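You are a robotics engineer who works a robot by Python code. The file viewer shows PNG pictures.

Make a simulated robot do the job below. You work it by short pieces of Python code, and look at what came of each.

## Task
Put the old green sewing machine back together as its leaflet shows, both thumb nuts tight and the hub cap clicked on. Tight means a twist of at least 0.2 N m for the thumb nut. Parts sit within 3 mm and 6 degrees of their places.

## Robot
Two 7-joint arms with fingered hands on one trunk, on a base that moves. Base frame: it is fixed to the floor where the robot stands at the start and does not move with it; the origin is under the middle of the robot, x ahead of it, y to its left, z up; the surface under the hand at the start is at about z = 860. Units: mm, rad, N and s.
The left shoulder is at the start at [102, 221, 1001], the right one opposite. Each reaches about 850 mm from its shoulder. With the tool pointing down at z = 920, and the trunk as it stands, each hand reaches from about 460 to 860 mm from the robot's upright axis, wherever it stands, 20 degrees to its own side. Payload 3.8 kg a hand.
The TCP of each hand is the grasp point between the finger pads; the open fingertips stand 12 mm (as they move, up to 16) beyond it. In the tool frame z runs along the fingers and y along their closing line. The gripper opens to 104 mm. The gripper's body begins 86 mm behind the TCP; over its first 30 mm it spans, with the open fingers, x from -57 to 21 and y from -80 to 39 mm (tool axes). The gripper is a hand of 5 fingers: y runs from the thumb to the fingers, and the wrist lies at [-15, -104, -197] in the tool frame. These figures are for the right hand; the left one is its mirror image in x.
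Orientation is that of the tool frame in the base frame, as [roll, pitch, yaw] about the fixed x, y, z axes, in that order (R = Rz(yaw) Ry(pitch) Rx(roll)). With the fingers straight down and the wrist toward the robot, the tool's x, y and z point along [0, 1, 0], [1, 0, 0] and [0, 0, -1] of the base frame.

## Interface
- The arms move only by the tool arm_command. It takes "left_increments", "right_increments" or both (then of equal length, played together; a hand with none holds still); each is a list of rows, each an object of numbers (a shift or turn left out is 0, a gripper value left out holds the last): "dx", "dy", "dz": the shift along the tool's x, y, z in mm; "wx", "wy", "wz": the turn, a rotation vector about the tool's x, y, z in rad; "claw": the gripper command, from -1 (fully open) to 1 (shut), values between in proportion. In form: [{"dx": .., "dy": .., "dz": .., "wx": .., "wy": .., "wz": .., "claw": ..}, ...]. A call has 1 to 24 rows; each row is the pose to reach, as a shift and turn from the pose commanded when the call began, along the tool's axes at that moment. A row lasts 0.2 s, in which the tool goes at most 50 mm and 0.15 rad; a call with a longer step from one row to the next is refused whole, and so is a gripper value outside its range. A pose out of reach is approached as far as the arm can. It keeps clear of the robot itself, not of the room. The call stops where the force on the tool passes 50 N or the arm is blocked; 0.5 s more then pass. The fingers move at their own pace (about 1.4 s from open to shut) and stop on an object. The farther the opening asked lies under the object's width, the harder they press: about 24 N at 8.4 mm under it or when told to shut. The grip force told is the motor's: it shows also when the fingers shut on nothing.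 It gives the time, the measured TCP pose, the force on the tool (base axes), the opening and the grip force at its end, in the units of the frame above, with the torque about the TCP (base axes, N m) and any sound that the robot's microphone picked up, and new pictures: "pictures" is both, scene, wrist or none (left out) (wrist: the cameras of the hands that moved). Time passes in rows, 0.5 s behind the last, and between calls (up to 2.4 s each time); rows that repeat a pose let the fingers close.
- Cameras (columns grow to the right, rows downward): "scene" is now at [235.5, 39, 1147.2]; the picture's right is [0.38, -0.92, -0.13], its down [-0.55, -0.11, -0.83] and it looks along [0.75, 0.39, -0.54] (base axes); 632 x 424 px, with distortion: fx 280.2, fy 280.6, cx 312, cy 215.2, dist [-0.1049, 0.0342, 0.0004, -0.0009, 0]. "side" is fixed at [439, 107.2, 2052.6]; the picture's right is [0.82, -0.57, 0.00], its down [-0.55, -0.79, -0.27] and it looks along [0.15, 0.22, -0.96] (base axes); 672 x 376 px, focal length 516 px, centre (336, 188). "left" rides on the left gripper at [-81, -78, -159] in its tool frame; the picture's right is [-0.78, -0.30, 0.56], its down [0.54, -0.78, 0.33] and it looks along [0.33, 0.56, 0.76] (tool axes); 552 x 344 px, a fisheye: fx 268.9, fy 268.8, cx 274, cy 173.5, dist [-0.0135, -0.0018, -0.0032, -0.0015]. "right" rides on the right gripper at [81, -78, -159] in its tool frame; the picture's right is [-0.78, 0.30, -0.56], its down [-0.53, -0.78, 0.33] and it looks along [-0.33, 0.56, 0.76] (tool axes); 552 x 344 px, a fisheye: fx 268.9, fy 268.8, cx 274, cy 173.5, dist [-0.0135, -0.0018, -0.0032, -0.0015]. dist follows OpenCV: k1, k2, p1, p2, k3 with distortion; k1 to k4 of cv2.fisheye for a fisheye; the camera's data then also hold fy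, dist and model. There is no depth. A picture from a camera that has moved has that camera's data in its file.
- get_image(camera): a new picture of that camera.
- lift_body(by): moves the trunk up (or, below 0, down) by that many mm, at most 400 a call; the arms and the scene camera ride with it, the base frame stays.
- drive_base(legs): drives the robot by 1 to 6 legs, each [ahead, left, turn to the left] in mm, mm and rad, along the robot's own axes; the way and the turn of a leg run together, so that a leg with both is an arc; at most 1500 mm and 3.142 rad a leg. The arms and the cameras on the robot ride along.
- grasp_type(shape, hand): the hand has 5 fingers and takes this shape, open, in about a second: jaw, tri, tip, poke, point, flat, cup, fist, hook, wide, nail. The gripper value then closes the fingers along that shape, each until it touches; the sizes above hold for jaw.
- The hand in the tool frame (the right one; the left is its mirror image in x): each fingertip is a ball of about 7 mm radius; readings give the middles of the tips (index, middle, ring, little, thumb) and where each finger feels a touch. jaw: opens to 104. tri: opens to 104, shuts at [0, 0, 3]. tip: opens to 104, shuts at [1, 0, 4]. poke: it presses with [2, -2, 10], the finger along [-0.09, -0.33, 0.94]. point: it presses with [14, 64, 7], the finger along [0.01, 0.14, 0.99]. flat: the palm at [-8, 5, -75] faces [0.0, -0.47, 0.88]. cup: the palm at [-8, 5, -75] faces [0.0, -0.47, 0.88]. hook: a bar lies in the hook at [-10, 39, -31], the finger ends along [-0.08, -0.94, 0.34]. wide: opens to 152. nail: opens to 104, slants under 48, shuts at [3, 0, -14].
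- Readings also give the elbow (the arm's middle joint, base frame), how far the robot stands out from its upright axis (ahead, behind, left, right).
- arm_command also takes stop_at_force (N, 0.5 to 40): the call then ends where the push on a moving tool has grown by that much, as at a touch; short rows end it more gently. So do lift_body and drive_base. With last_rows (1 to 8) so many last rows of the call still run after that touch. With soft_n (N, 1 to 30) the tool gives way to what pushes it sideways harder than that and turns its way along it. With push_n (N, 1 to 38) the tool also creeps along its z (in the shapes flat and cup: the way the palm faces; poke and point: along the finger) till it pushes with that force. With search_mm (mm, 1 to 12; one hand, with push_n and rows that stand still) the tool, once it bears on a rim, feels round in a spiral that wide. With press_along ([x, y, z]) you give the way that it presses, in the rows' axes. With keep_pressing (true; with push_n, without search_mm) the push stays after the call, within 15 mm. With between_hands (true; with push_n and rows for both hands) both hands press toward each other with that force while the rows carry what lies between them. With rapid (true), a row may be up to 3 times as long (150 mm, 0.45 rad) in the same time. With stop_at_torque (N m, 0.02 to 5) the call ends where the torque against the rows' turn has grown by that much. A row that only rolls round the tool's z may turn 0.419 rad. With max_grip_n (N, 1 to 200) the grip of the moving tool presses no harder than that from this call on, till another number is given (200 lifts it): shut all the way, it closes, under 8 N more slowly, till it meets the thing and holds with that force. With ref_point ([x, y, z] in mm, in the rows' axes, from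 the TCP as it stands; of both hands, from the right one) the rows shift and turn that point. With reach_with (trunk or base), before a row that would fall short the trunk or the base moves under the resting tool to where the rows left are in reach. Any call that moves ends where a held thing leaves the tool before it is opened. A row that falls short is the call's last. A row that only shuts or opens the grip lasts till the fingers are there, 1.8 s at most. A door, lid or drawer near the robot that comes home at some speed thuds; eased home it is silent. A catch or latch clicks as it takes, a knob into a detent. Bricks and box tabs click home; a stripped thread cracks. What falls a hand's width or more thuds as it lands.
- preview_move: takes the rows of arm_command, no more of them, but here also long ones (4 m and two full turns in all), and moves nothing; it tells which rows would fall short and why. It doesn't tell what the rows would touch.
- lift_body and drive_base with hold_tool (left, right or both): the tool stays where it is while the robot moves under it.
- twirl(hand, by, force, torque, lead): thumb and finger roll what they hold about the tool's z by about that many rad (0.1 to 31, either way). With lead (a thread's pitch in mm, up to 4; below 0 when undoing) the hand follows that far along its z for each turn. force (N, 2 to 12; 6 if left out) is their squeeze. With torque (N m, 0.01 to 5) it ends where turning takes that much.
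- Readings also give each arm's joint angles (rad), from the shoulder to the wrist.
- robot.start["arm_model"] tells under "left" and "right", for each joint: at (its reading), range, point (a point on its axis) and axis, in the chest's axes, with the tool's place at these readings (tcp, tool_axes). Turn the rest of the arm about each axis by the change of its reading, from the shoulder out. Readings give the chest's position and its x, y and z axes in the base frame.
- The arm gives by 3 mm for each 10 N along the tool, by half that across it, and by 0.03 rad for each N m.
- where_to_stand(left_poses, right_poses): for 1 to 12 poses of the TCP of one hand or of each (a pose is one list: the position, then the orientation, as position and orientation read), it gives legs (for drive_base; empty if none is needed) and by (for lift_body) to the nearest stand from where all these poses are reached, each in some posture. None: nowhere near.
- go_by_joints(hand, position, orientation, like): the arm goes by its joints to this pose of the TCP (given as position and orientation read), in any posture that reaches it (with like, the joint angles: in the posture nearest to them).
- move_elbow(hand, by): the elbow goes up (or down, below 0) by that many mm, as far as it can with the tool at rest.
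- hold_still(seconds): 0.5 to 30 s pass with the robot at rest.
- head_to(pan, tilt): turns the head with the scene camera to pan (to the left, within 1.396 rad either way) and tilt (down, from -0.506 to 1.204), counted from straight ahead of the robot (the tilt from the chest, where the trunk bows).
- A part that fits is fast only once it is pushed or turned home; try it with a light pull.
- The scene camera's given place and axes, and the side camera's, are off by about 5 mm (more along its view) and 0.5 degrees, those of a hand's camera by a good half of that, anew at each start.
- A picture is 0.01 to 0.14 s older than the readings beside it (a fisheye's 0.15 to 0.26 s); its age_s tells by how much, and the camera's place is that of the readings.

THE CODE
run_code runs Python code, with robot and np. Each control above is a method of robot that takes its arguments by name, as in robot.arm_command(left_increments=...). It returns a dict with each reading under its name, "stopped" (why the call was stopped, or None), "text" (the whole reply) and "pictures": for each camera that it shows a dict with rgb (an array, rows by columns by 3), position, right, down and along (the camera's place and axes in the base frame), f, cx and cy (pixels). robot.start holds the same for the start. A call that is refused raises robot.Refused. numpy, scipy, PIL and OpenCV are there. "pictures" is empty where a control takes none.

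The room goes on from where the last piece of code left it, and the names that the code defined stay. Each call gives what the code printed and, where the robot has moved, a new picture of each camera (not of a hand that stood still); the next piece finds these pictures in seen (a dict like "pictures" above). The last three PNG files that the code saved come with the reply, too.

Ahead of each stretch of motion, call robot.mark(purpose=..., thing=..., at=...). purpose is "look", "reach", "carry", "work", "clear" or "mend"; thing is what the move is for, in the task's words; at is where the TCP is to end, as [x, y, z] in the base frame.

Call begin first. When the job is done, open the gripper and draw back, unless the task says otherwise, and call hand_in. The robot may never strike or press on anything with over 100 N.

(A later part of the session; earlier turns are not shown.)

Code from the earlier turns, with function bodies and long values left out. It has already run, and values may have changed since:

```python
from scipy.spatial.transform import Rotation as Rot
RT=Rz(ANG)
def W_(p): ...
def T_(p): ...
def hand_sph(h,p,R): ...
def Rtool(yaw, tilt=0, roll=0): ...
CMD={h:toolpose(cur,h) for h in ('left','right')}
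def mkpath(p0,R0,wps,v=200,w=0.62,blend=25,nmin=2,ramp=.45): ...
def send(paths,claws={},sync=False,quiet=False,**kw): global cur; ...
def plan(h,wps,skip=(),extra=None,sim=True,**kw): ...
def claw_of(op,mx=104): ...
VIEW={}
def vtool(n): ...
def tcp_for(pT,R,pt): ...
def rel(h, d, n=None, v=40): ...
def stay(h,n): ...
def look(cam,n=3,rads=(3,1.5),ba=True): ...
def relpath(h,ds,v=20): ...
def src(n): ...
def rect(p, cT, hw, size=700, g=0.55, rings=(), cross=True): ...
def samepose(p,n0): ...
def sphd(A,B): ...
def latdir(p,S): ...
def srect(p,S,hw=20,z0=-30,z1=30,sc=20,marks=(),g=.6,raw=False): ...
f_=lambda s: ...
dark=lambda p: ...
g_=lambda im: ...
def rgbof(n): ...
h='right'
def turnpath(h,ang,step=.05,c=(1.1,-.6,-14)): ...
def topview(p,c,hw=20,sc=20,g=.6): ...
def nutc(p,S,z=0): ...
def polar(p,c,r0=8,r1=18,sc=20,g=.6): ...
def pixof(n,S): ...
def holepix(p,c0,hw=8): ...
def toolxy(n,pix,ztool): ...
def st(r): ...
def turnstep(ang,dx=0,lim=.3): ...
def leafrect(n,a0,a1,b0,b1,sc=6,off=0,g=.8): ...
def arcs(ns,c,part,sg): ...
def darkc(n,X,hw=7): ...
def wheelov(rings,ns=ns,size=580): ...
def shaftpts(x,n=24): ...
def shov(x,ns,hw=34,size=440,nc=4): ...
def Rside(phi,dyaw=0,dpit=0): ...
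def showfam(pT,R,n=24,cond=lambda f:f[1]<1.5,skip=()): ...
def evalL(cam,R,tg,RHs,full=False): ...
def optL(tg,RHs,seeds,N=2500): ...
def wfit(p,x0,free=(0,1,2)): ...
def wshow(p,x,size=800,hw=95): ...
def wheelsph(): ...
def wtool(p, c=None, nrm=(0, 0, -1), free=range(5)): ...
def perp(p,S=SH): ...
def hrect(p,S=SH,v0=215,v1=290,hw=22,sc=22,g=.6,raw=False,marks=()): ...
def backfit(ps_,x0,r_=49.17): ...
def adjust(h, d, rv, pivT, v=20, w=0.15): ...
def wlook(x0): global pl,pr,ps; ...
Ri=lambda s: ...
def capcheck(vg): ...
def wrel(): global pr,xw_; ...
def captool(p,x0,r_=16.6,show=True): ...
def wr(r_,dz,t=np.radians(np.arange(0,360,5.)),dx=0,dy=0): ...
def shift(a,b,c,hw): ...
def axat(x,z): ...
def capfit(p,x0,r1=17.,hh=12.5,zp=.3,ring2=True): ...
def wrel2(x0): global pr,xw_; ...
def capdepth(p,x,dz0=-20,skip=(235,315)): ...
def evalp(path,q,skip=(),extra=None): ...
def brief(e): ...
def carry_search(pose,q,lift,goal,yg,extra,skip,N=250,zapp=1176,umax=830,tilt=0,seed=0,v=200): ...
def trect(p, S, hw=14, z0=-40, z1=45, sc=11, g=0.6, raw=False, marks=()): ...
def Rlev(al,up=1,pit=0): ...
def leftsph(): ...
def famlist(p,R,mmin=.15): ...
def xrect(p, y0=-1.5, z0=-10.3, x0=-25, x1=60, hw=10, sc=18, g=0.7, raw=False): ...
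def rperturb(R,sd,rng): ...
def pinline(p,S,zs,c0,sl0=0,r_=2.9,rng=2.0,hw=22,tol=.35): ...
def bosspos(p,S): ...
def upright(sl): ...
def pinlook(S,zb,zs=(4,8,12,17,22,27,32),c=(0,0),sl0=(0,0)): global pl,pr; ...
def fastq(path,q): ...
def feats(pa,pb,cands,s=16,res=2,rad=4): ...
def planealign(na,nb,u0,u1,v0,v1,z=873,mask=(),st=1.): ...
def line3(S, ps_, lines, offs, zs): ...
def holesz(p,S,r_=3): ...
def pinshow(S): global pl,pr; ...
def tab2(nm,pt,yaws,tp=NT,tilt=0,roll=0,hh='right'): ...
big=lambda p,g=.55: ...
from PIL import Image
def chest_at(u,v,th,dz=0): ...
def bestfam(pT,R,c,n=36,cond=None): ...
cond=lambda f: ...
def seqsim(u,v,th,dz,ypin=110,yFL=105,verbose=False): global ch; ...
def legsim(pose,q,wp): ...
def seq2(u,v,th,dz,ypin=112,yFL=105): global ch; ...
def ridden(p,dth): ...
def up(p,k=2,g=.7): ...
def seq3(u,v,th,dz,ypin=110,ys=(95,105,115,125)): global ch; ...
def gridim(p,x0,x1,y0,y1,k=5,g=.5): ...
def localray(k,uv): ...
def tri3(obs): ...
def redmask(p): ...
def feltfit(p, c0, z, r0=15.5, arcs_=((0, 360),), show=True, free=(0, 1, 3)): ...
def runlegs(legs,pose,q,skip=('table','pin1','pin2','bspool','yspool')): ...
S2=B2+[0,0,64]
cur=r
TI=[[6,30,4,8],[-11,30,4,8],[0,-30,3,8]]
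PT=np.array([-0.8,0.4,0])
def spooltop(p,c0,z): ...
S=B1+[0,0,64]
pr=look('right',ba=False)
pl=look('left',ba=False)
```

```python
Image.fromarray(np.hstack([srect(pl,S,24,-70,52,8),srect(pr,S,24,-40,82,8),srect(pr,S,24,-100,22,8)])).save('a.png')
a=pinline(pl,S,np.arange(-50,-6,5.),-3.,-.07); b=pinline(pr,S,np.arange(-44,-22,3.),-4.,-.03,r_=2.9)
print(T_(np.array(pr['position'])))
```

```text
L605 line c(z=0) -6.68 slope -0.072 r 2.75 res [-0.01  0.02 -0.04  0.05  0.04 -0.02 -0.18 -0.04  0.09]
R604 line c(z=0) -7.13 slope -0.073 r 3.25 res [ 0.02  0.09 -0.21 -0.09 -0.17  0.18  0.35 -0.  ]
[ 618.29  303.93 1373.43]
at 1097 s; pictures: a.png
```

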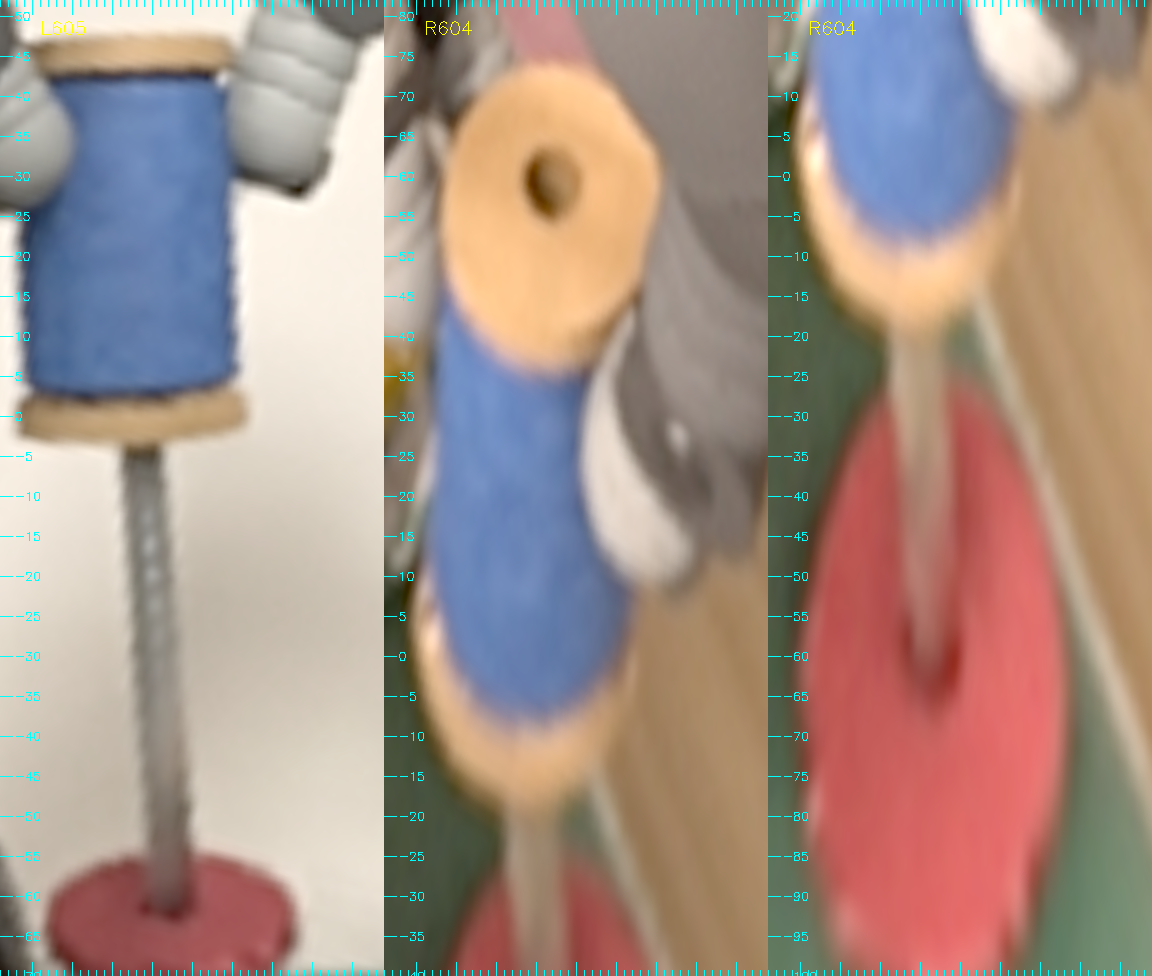

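```python
ks=[k for k in VIEW if k[0]=='R' and int(k[1:])>495 and T_(VIEW[k]['position'])[0]>700 and T_(VIEW[k]['position'])[1]<150]; print(ks)
Image.fromarray(np.hstack([leafrect(k,-150,-50,-150,100,sc=3.5) for k in ('R592','R504')])).save('a.png')
Image.fromarray(np.hstack([leafrect(k,-150,-50,-150,100,sc=3.5) for k in ('R578','R595')])).save('b.png')
Image.fromarray(np.rot90(gridim(VIEW['R592'],265,400,270,344,k=9),1).copy()).save('c.png')
```

```text
['R503', 'R504', 'R505', 'R506', 'R510', 'R535', 'R537', 'R538', 'R592', 'R593', 'R594', 'R595']
at 1097 s; pictures: a.png, b.png, c.png
```

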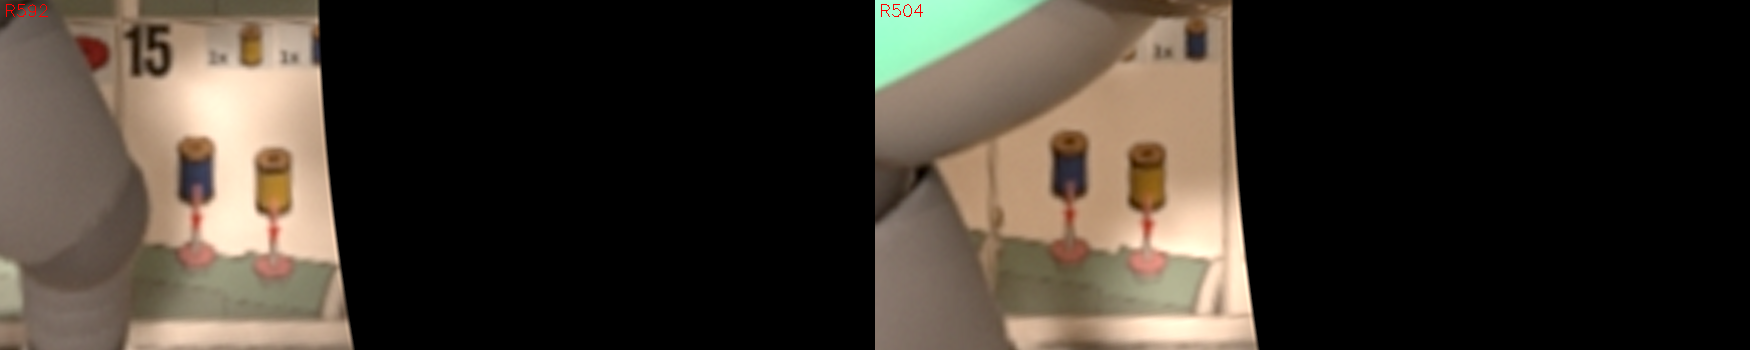

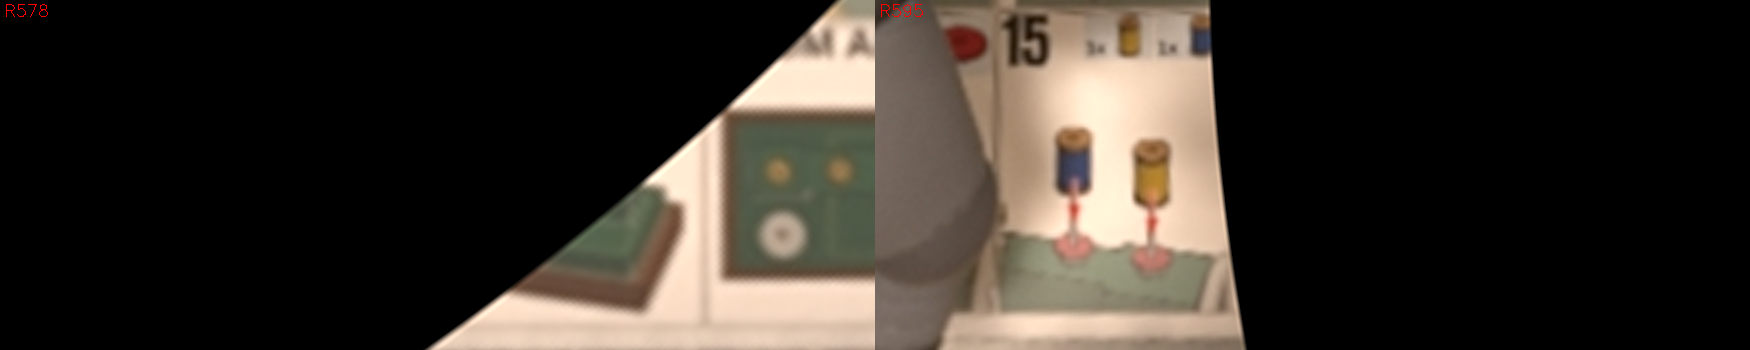

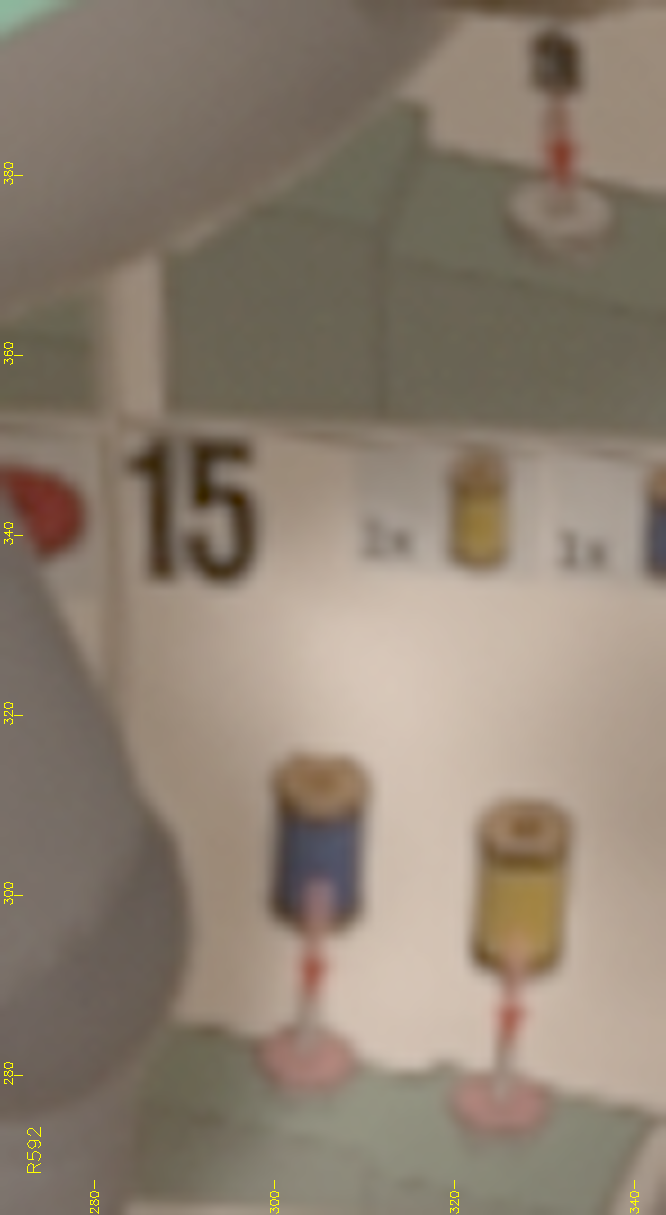

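```python
robot.mark(purpose='mend',thing='blue spool caught on the pin tip',at=W_([679,392,1152]).round().tolist())
piv=np.array([677.6,398.5,1172.])
p1=rel(h,[0,0,2.2],n=1); keep=CMD[h]; CMD[h]=p1[-1]; p2_=adjust(h,[-0.1,-2.6,0],[8.9,-4.4,0],piv+[0,0,2.2],v=40,w=.25); CMD[h]=keep
print(brief(evalp(p1+p2_,np.array(cur['right_joint angles']),('pin1',))))
r=send({h:p1+p2_},{h:1.0},max_grip_n=9)
pr=look('right',ba=False); pl=look('left',ba=False); samepose(pl,'L568')
Image.fromarray(np.hstack([srect(pl,S,24,-70,52,8),srect(pr,S,24,-40,82,8),srect(pr,S,24,-100,22,8)])).save('a.png'); print(latdir(pr,S))
```

```text
{'Q': [1.61, 1.49, -1.35, 2.26, -1.04, 1.06, 2.46], 'ok': True, 'mg': 0.26, 'ca': 200.8, 'stp': 0.05, 'hc': (59.8, 'pin2', 24), 'q2': 1.49, 'n': 6}
right t=1098.5 T [ 676.11  392.51 1214.6 ] yaw 104.3 z [ 0.08  0.16 -0.98] F [ 0.32 -0.38 -0.2 ] Tq [-0.03  0.03  0.01] open 20.0 grip 6.3 stop: None | cmd-meas [-1.57  0.47 -0.58] 0.23
    {'right_touch': [[4.9, 10.2, 3.9], [-9.3, 11.7, 3.7], None, None, [-1.1, -14.1, 2.5]], "right joints allow a turn about the tool's z of": [0.349, -4.014], 'stops so far': 1}
view R606
 tcp [ 675.64  392.16 1214.11] cmd-act [-1.1   0.82 -0.09] tilt [ 78.4  159.59] pts 0 crv 0
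view L607
 tcp [ 589.08  400.31 1088.09] cmd-act [ 0.64 -0.91  0.21] tilt [ 367.11 -498.13] pts 11 crv 37
[ 0.85 -0.52  0.  ]
at 1098 s; pictures: scene, right, side, a.png
```

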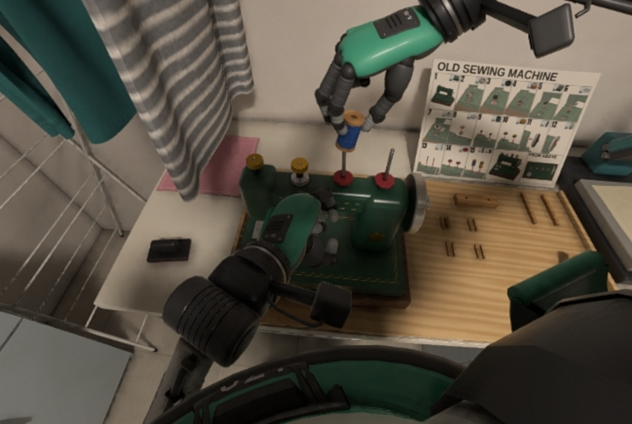

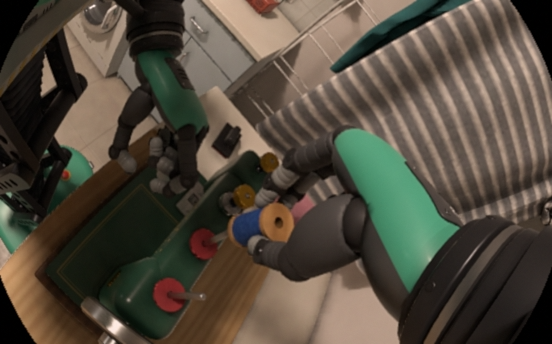

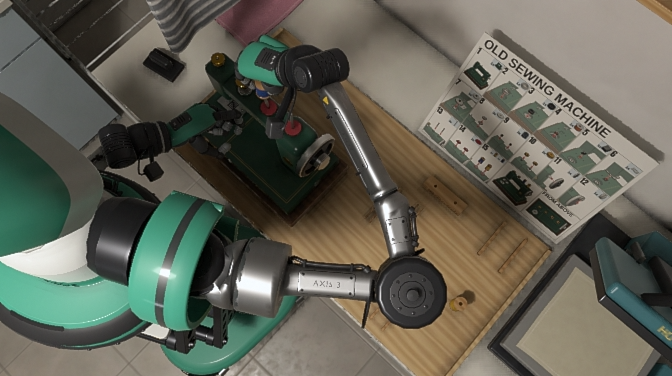

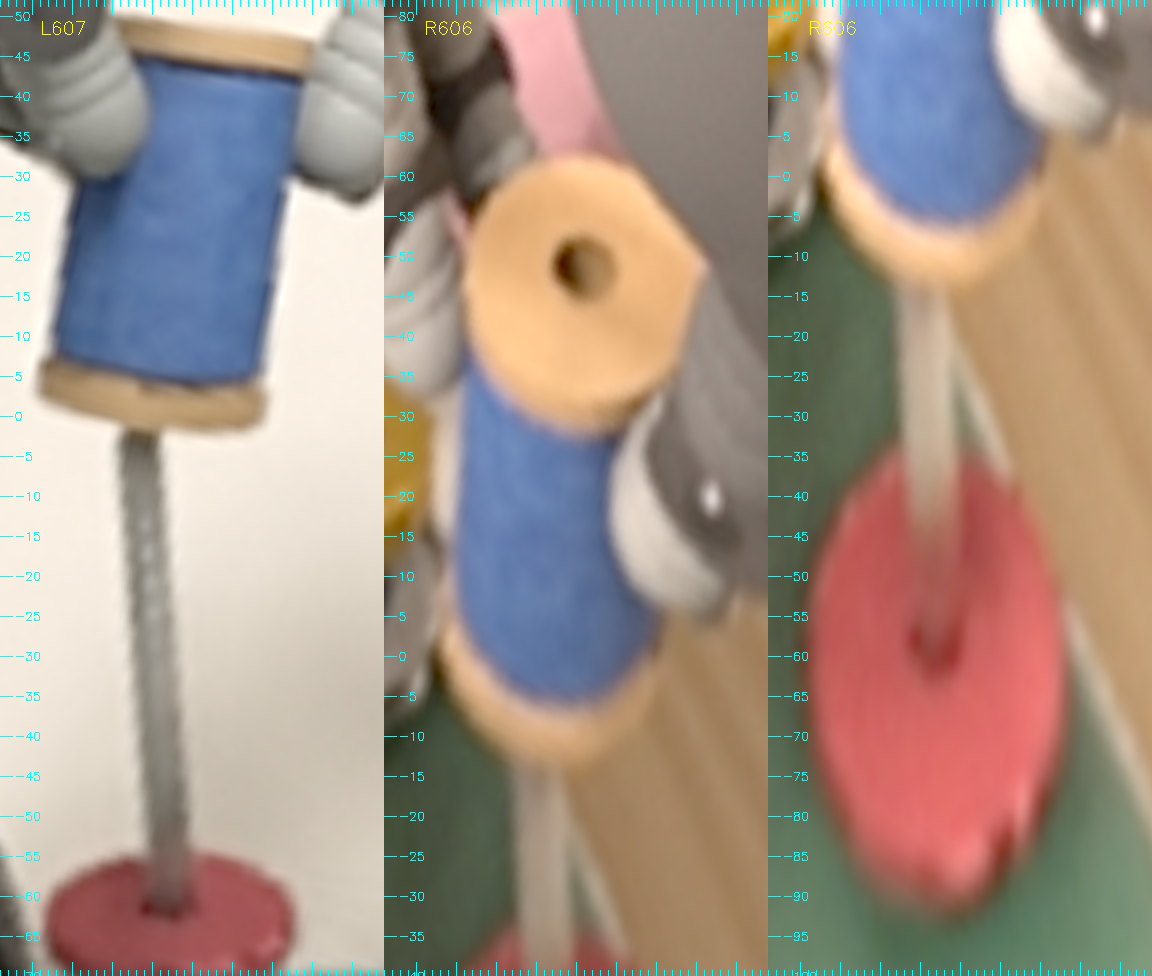

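```python
r=send({h:rel(h,[-1.4,0,-0.8],n=1)})
sw=[(CMD[h][0]+W_([-0.25*s,s,0]),CMD[h][1]) for s in (0,0,0.8,1.6,2.4,3.2,4.0,4.0)]
r=send({h:sw},push_n=1.5,sync=True)
pr=look('right',ba=False); pl=look('left',ba=False); samepose(pl,'L568')
Image.fromarray(np.hstack([srect(pl,S,24,-70,52,8),srect(pr,S,24,-50,72,8),srect(pr,S,24,-100,22,8)])).save('a.png')
```

```text
right t=1098.9 T [ 674.95  392.36 1213.1 ] yaw 104.3 z [ 0.08  0.16 -0.98] F [1.52 0.37 0.8 ] Tq [ 0.01 -0.02 -0.01] open 19.8 grip 6.5 stop: None | cmd-meas [-1.81  0.62  0.12] 0.27
    {'right_touch': [[5.3, 10.6, 4.1], [-8.1, 12.6, 3.8], None, None, [0.1, -13.9, 3.6]], "right joints allow a turn about the tool's z of": [0.349, -4.014], 'stops so far': 1}
right t=1100.7 T [ 672.27  395.02 1208.1 ] yaw 104.3 z [ 0.08  0.16 -0.98] F [-1.04 -1.41  0.  ] Tq [-0.03 -0.    0.03] open 19.9 grip 6.5 stop: None | cmd-meas [-0.13  1.96  5.12] 0.23
    {'right_touch': [[5.7, 10.9, 4.4], [-7.7, 12.9, 4.3], None, None, [-0.1, -14.2, 3.0]], "right joints allow a turn about the tool's z of": [0.349, -4.014], 'stops so far': 1}
view R608
 tcp [ 673.34  396.06 1208.5 ] cmd-act [-1.06 -1.04 -0.4 ] tilt [ 76.32 160.13] pts 2 crv 0
view L609
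 tcp [ 588.83  399.88 1087.96] cmd-act [ 0.89 -0.48  0.34] tilt [ 366.57 -497.83] pts 13 crv 16
at 1101 s; pictures: scene, right, side, a.png
```

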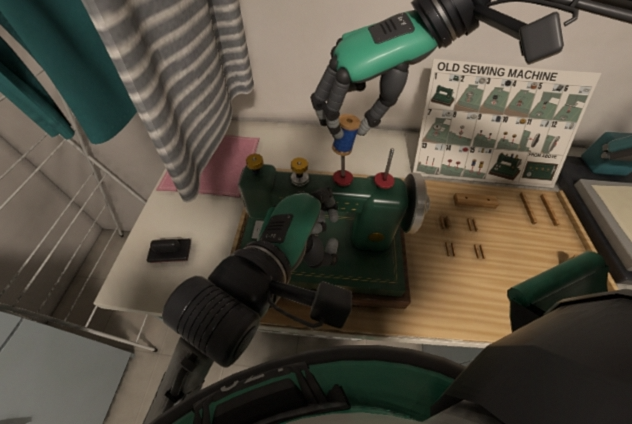

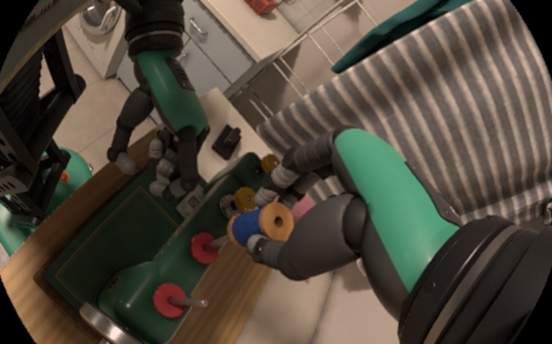

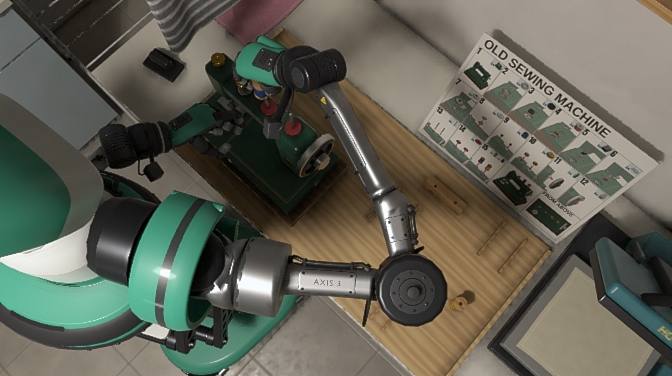

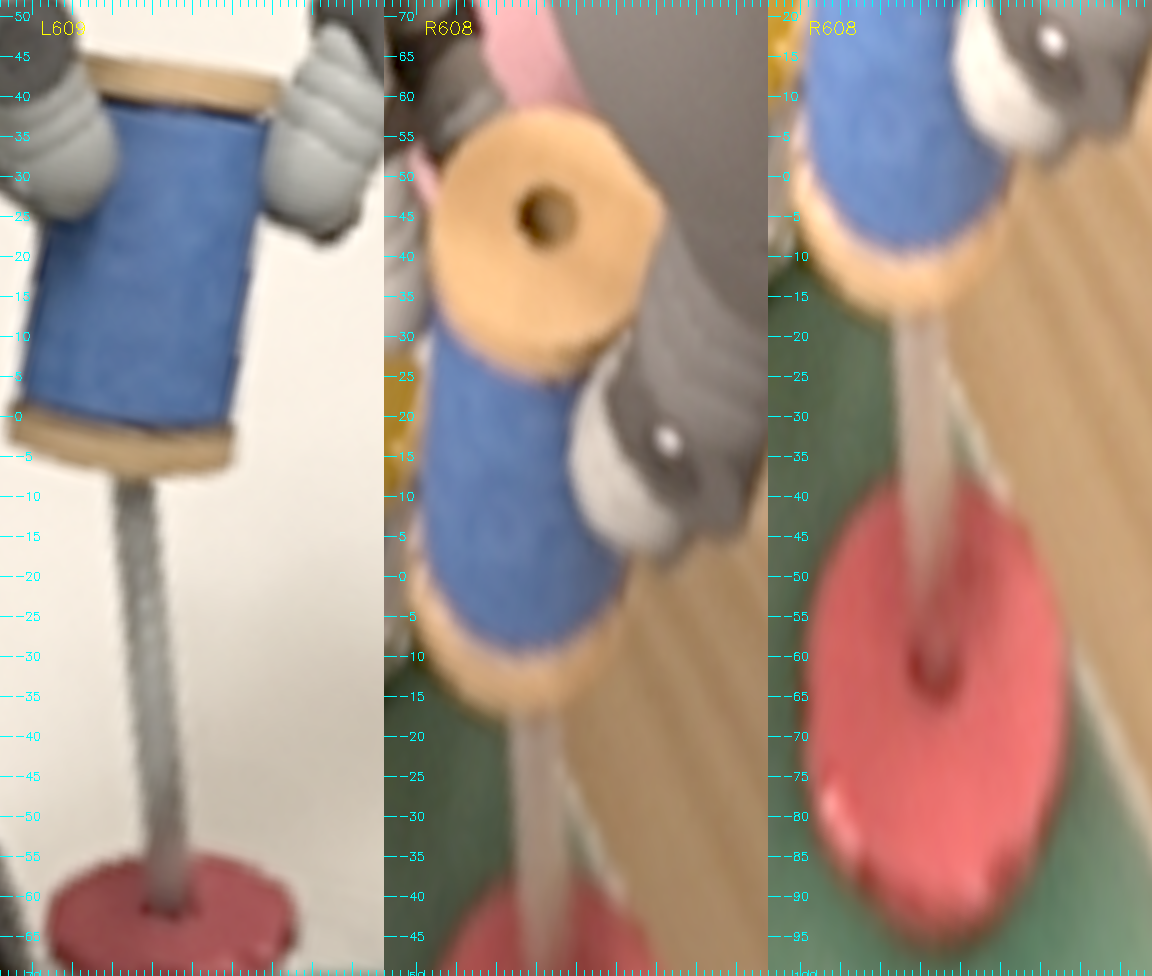

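```python
robot.mark(purpose='carry',thing='blue spool down the left spool pin',at=W_([676,393,1152]).round().tolist())
def spoolpath(piv,rv,lat,dzs=(6,16,50),fr=(.45,1,1),v=20):
    p0,R0=CMD[h]; Q=RT@Rot.from_rotvec(np.radians(rv)).as_matrix()@RT.T; c=W_(piv); pr_=c+Q@(p0-c)
    return mkpath(p0,R0,[(pr_+W_([lat[0]*f,lat[1]*f,-dz]),Q@R0) for dz,f in zip(dzs,fr)],v=v,w=.2,blend=3,ramp=.25)
path=spoolpath([677,401,1168.8],[-8.3,0,0],[0.7,-7.8])
e=evalp(path,np.array(cur['right_joint angles']),('pin1','boss1')); print(brief(e),sphd(hand_sph(h,*path[-1]),leftsph()))
r=send({h:path},stop_at_force=2.2)
pr=look('right',ba=False); pl=look('left',ba=False); samepose(pl,'L568')
Image.fromarray(np.hstack([srect(pl,S,50,-80,30,8),srect(pr,S,24,-90,20,8)])).save('a.png')
```

```text
{'Q': [1.55, 1.42, -1.41, 2.26, -1.22, 1.08, 2.54], 'ok': True, 'mg': 0.25, 'ca': 157.6, 'stp': 0.04, 'hc': (24.8, 'pin2', 24), 'q2': 1.49, 'n': 17} 52.01754870462619
right t=1104.4 T [ 674.83  395.87 1158.6 ] yaw 104.1 z [ 0.08  0.02 -1.  ] F [-0.05  0.22 -0.6 ] Tq [ 0.    0.02 -0.03] open 21.0 grip 6.5 stop: None | cmd-meas [-1.85 -2.92 -0.05] 0.07
    {'right_touch': [[4.5, 9.8, 4.8], [-7.8, 11.5, 4.1], None, None, [-1.3, -13.7, 3.3]], "right joints allow a turn about the tool's z of": [0.349, -4.189], 'stops so far': 1}
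view R610
 tcp [ 674.79  395.9  1158.78] cmd-act [-1.82 -2.94 -0.22] tilt [77.42 15.29] pts 1 crv 0
view L611
 tcp [ 588.89  400.16 1087.95] cmd-act [ 0.82 -0.76  0.35] tilt [ 366.72 -497.81] pts 13 crv 19
at 1104 s; pictures: scene, right, side, a.png
```

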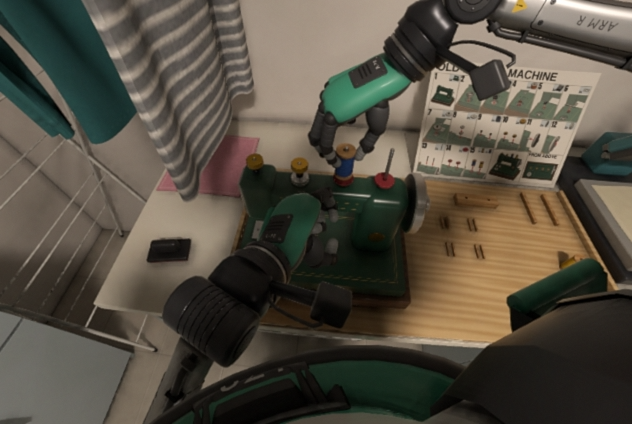

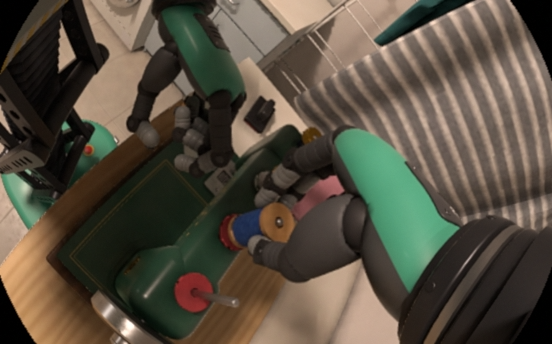

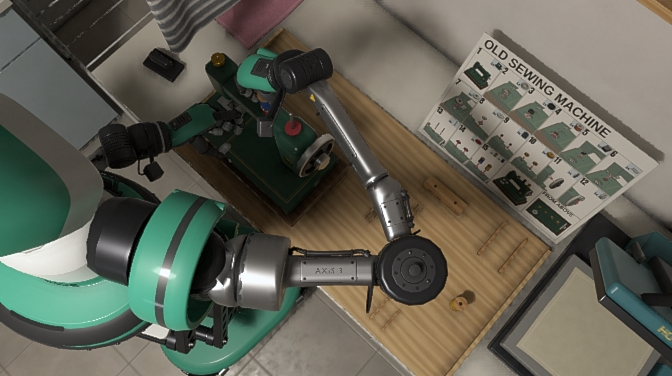

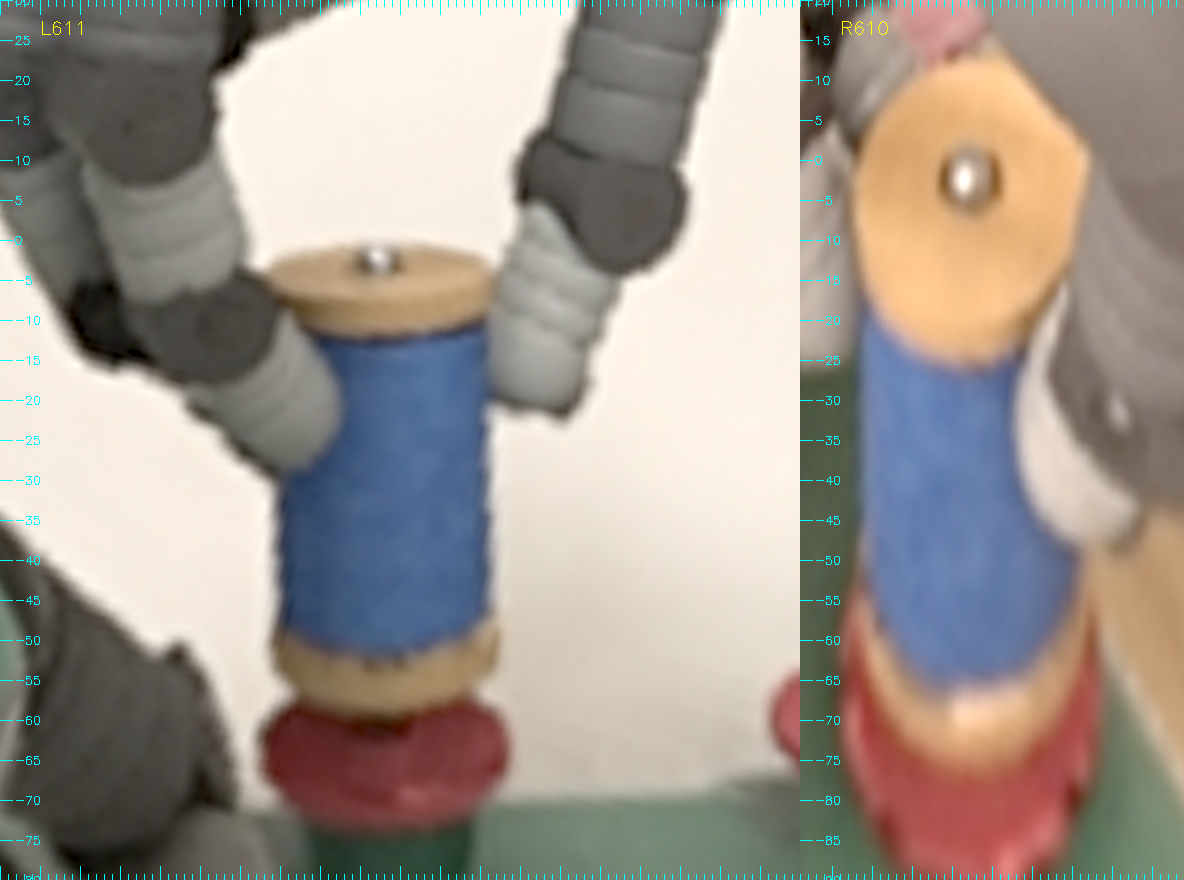

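```python
r=send({h:[(CMD[h][0]+W_([0,-0.6,-z]),CMD[h][1]) for z in (3,6,8,10,12,14)]},stop_at_force=2.2)
pl=look('left',ba=False); samepose(pl,'L568')
Image.fromarray(srect(pl,S,50,-80,30,8)).save('a.png')
```

```text
right t=1105.9 T [ 673.93  394.64 1152.2 ] yaw 104.1 z [ 0.08  0.02 -1.  ] F [ 0.05 -0.22  0.8 ] Tq [-0.   -0.02  0.  ] open 19.3 grip 7.7 stop: stopped in row 5 (right hand): the force on the tool changed by as much as was asked; the commanded pose now lies on the row's line, as far along as the tool got | cmd-meas [-0.96 -2.29 -7.65] 0.16
    {'right_touch': [[5.6, 10.7, 3.2], [-8.4, 13.2, 4.5], None, None, [0.0, -13.9, 3.5]], "right joints allow a turn about the tool's z of": [0.349, -4.189], 'stops so far': 1, 'stopped in row 5 (right hand)': "the force on the tool changed by as much as was asked; the commanded pose now lies on the row's line, as far along as the tool got"}
view L612
 tcp [ 588.78  400.03 1087.98] cmd-act [ 0.93 -0.63  0.32] tilt [ 365.79 -498.53] pts 13 crv 16
at 1106 s; pictures: scene, right, side, a.png
```

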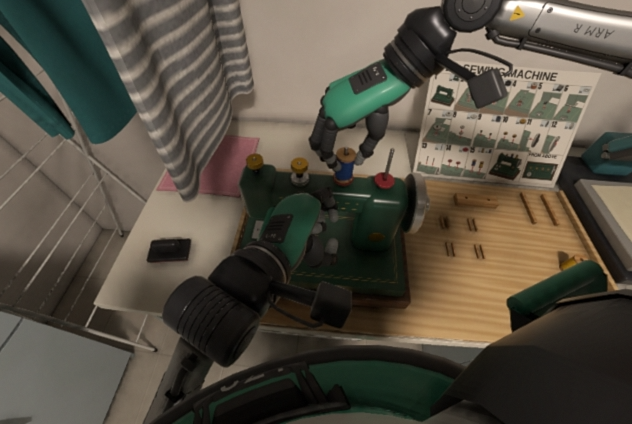

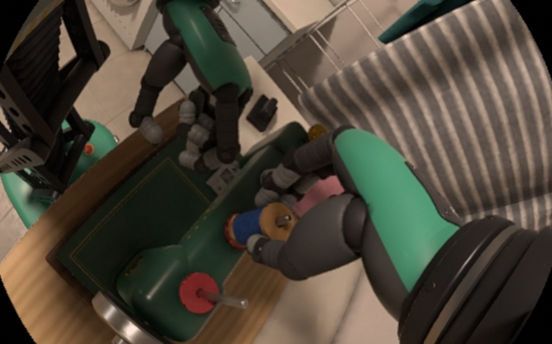

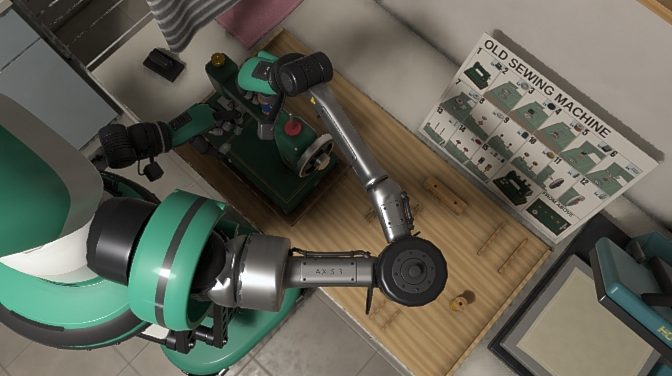

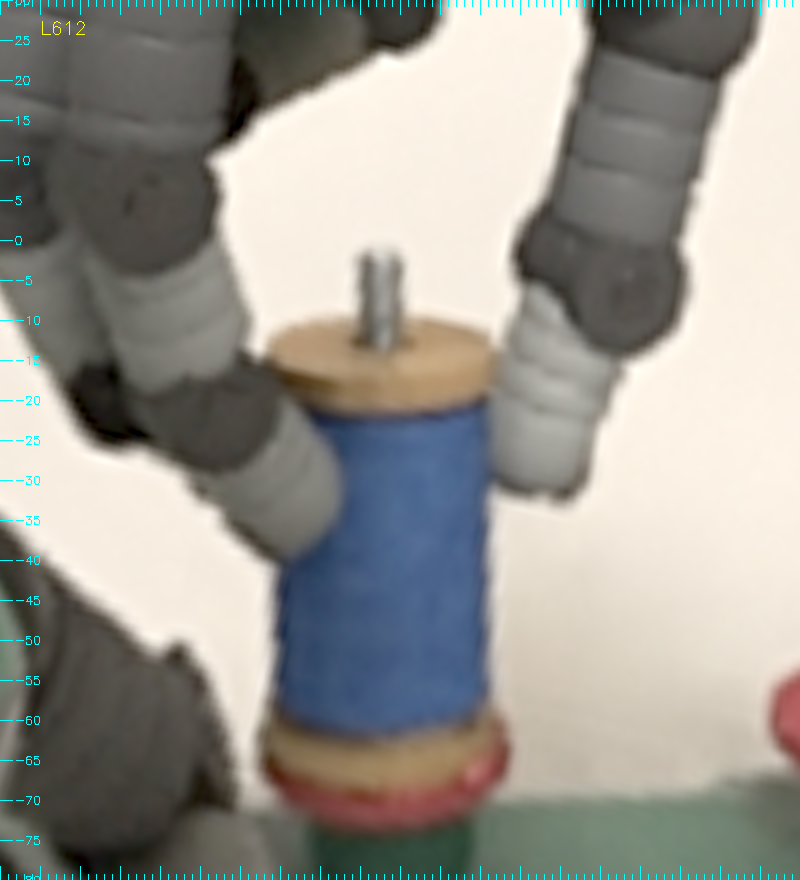

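```python
robot.mark(purpose='clear',thing='blue spool',at=(CMD[h][0]+[0,0,58]).round().tolist())
r=send({h:stay(h,2)},{h:claw_of(42)},max_grip_n=6); print(r.get('right_touch'))
p0=T_(CMD[h][0]); R=Rtool(15); pH=tcp_for([673,-151,0],R,PT); pH[2]=945
up_=mkpath(*CMD[h],[(CMD[h][0]+[0,0,58],None)],v=80); r=send({h:up_}); print(r.get('right_touch'),r.get('heard'))
pl=look('left',ba=False); samepose(pl,'L568'); pr=look('right',ba=False)
Image.fromarray(np.hstack([srect(pl,S,24,-80,10,9),srect(pl,S2,24,-80,10,9),srect(pr,S,24,-80,10,9),srect(pr,S2,24,-80,10,9)])).save('a.png')
path=plan(h,[([740,230,1215],Rtool(92)),([740,0,1070],Rtool(50)),(pH+[3,8,55],R),(pH,R)],skip=('table',),extra=TI,v=240,blend=30)
print(latdir(pl,S2),latdir(pr,S2),latdir(pr,S))
```

```text
right t=1107.7 T [ 674.15  394.7  1151.8 ] yaw 104.1 z [ 0.08  0.02 -1.  ] F [-0.6  -0.38  0.9 ] Tq [-0.02  0.01  0.01] open 40.8 grip 0.1 stop: None | cmd-meas [-0.22 -0.05  0.4 ] 0.0
    {'left_mean force': [-0.07, 0.21, 0.07], 'right_mean force': [0.01, -0.22, 0.35], "right joints allow a turn about the tool's z of": [0.349, -4.189], 'stops so far': 1}
None
right t=1109.3 T [ 674.28  393.02 1210.6 ] yaw 104.1 z [ 0.08  0.02 -1.  ] F [0.35 0.64 0.3 ] Tq [-0.05 -0.04  0.01] open 41.7 grip 0.1 stop: None | cmd-meas [-0.35  1.62 -0.4 ] 0.0
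    {"right joints allow a turn about the tool's z of": [0.349, -4.363], 'stops so far': 1}
None None
view L613
 tcp [ 588.88  400.07 1087.97] cmd-act [ 0.84 -0.68  0.33] tilt [ 366.4  -497.79] pts 13 crv 13
view R614
 tcp [ 673.89  393.61 1210.15] cmd-act [0.04 1.03 0.05] tilt [79.71 16.16] pts 2 crv 0
 sim right rows 18 ik True hand (14.4, 'yspool', 28, 17) arm (156.8, 'lid', 11, 11) jmargin 0.13 elbow [ 310.  -70. 1295.] q [ 1.65  2.4  -2.1   1.59 -1.03  0.63  2.13]
 preview: every row is in reach
[-0.32 -0.95  0.  ] [ 0.4  -0.92  0.  ] [ 0.79 -0.61  0.  ]
at 1109 s; pictures: scene, right, side, a.png
```

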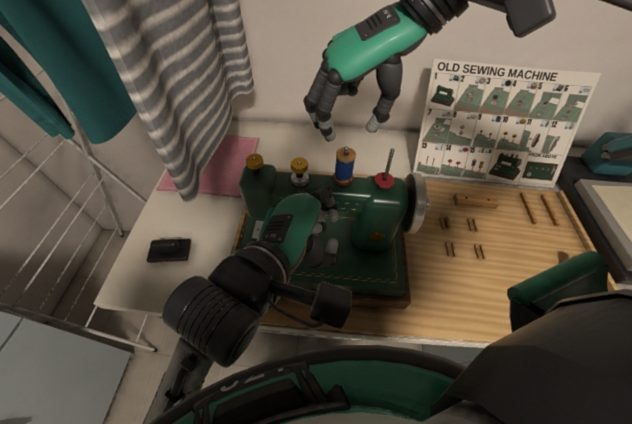

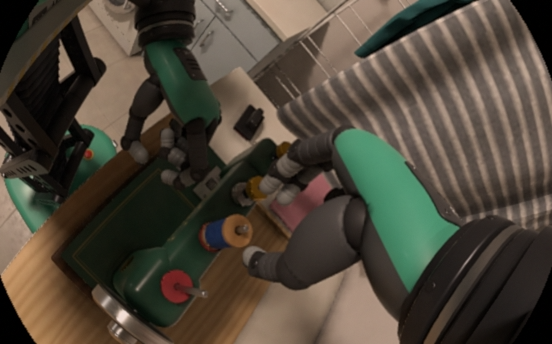

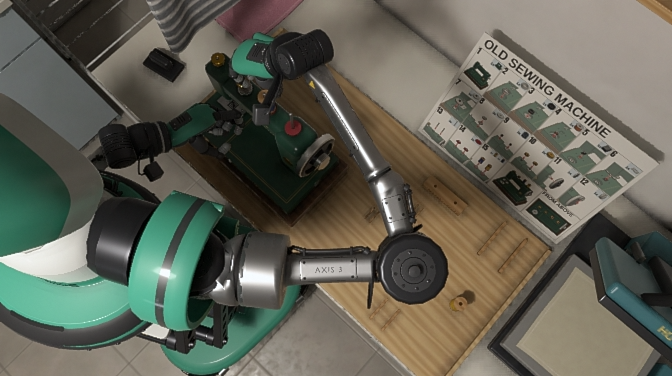

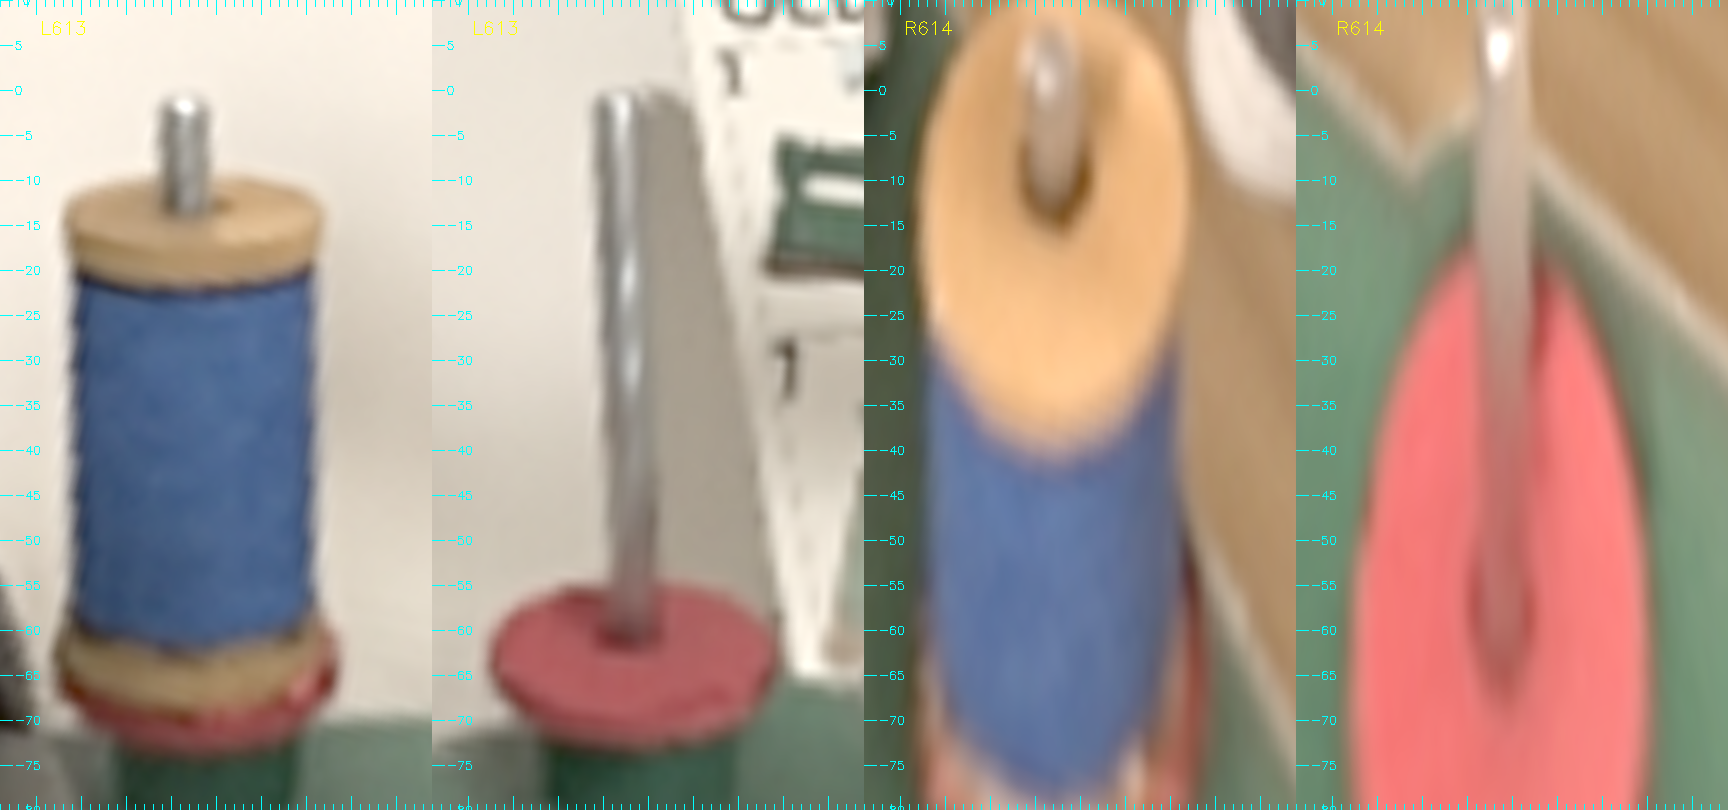

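```python
robot.mark(purpose='reach',thing='yellow spool',at=W_([pH[0],pH[1],912]).round().tolist())
r=send({h:path},{h:claw_of(48)}); print(r['right_joint angles'])
pr=look('right',ba=False); t_,R_=vtool(pr['name'])
X=spooltop(pr,[673,-151],921)
Image.fromarray(np.hstack([rect(pr,[X[0],X[1],z],36,size=700,rings=(14.1,3.9)) for z in(921,873)])).save('a.png')
```

```text
right t=1113.2 T [ 675.74 -152.36  945.1 ] yaw 15.3 z [-0. -0. -1.] F [ 0.51 -0.01  0.2 ] Tq [-0.01 -0.02  0.04] open 47.0 grip 0.0 stop: None | cmd-meas [-3.33  2.03 -0.1 ] 0.41
    {"right joints allow a turn about the tool's z of": [0.349, -2.094], 'stops so far': 1}
[1.667, 2.395, -2.091, 1.573, -1.04, 0.646, 2.135]
view R615
 tcp [ 674.73 -152.44  945.77] cmd-act [-2.32  2.11 -0.77] tilt [-2.2  -1.89] pts 5 crv 0
spool top [ 673.54 -150.93  921.  ] tool [ 1.8  -0.68 24.77]
at 1113 s; pictures: scene, right, side, a.png
```

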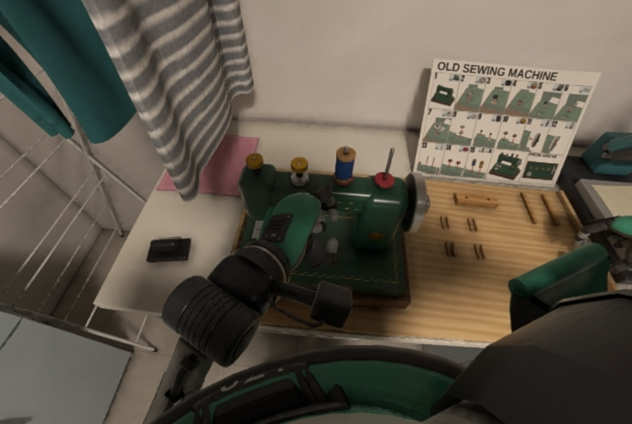

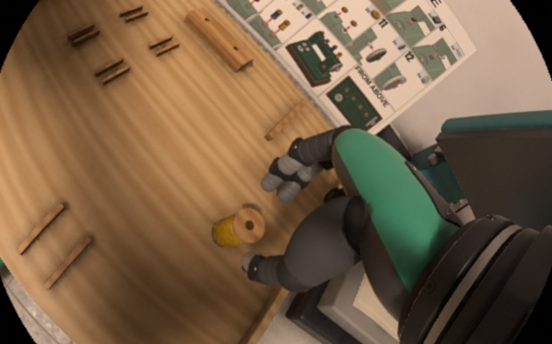

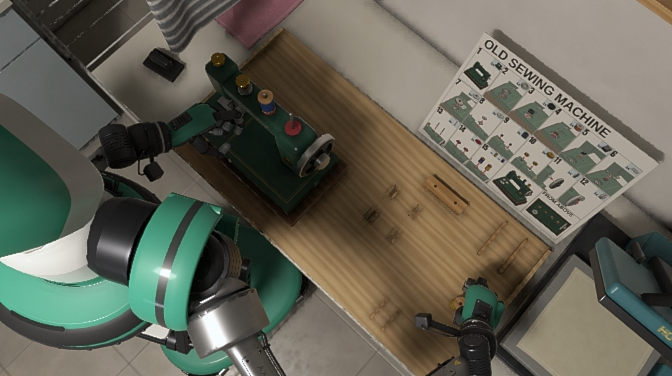

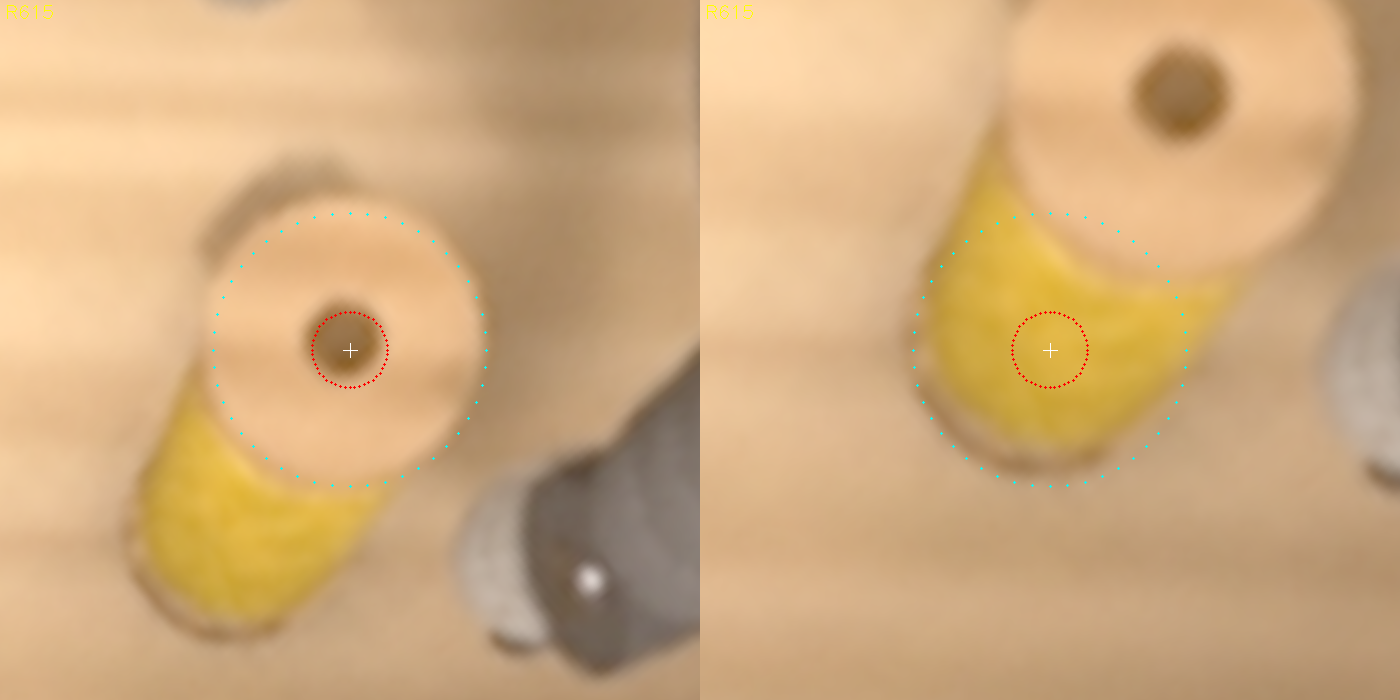

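```python
PT=np.array([-1.2,0.3,0]); tgt=np.array([674.9,-150.2,0])-T_(R_@PT); d=tgt-T_(t_)-.5*T_(CMD[h][0]-t_); d[2]=912.5-T_(t_)[2]; print(d)
r=send({h:relpath(h,[d*[1,1,.3],d],v=45)})
pr=look('right',ba=False); t_,R_=vtool(pr['name'])
X=spooltop(pr,[674.9,-150.2],921)
Image.fromarray(np.hstack([rect(pr,[X[0],X[1],z],45,size=700,rings=(14.1,3.9)) for z in(921,873)])).save('a.png')
```

```text
[  0.73   2.27 -33.27]
right t=1114.5 T [ 674.07 -151.57  912.3 ] yaw 15.3 z [-0. -0. -1.] F [-0.05  0.22  0.3 ] Tq [0.03 0.01 0.02] open 47.0 grip 0.0 stop: None | cmd-meas [-0.94  3.51 -0.57] 0.41
    {"right joints allow a turn about the tool's z of": [0.349, -2.094], 'stops so far': 1}
view R616
 tcp [ 674.42 -150.52  912.09] cmd-act [-1.29  2.45 -0.36] tilt [-2.49 -3.09] pts 4 crv 0
spool top [ 671.46 -152.53  921.  ] tool [-1.18 -3.42 -8.9 ]
at 1115 s; pictures: scene, right, side, a.png
```

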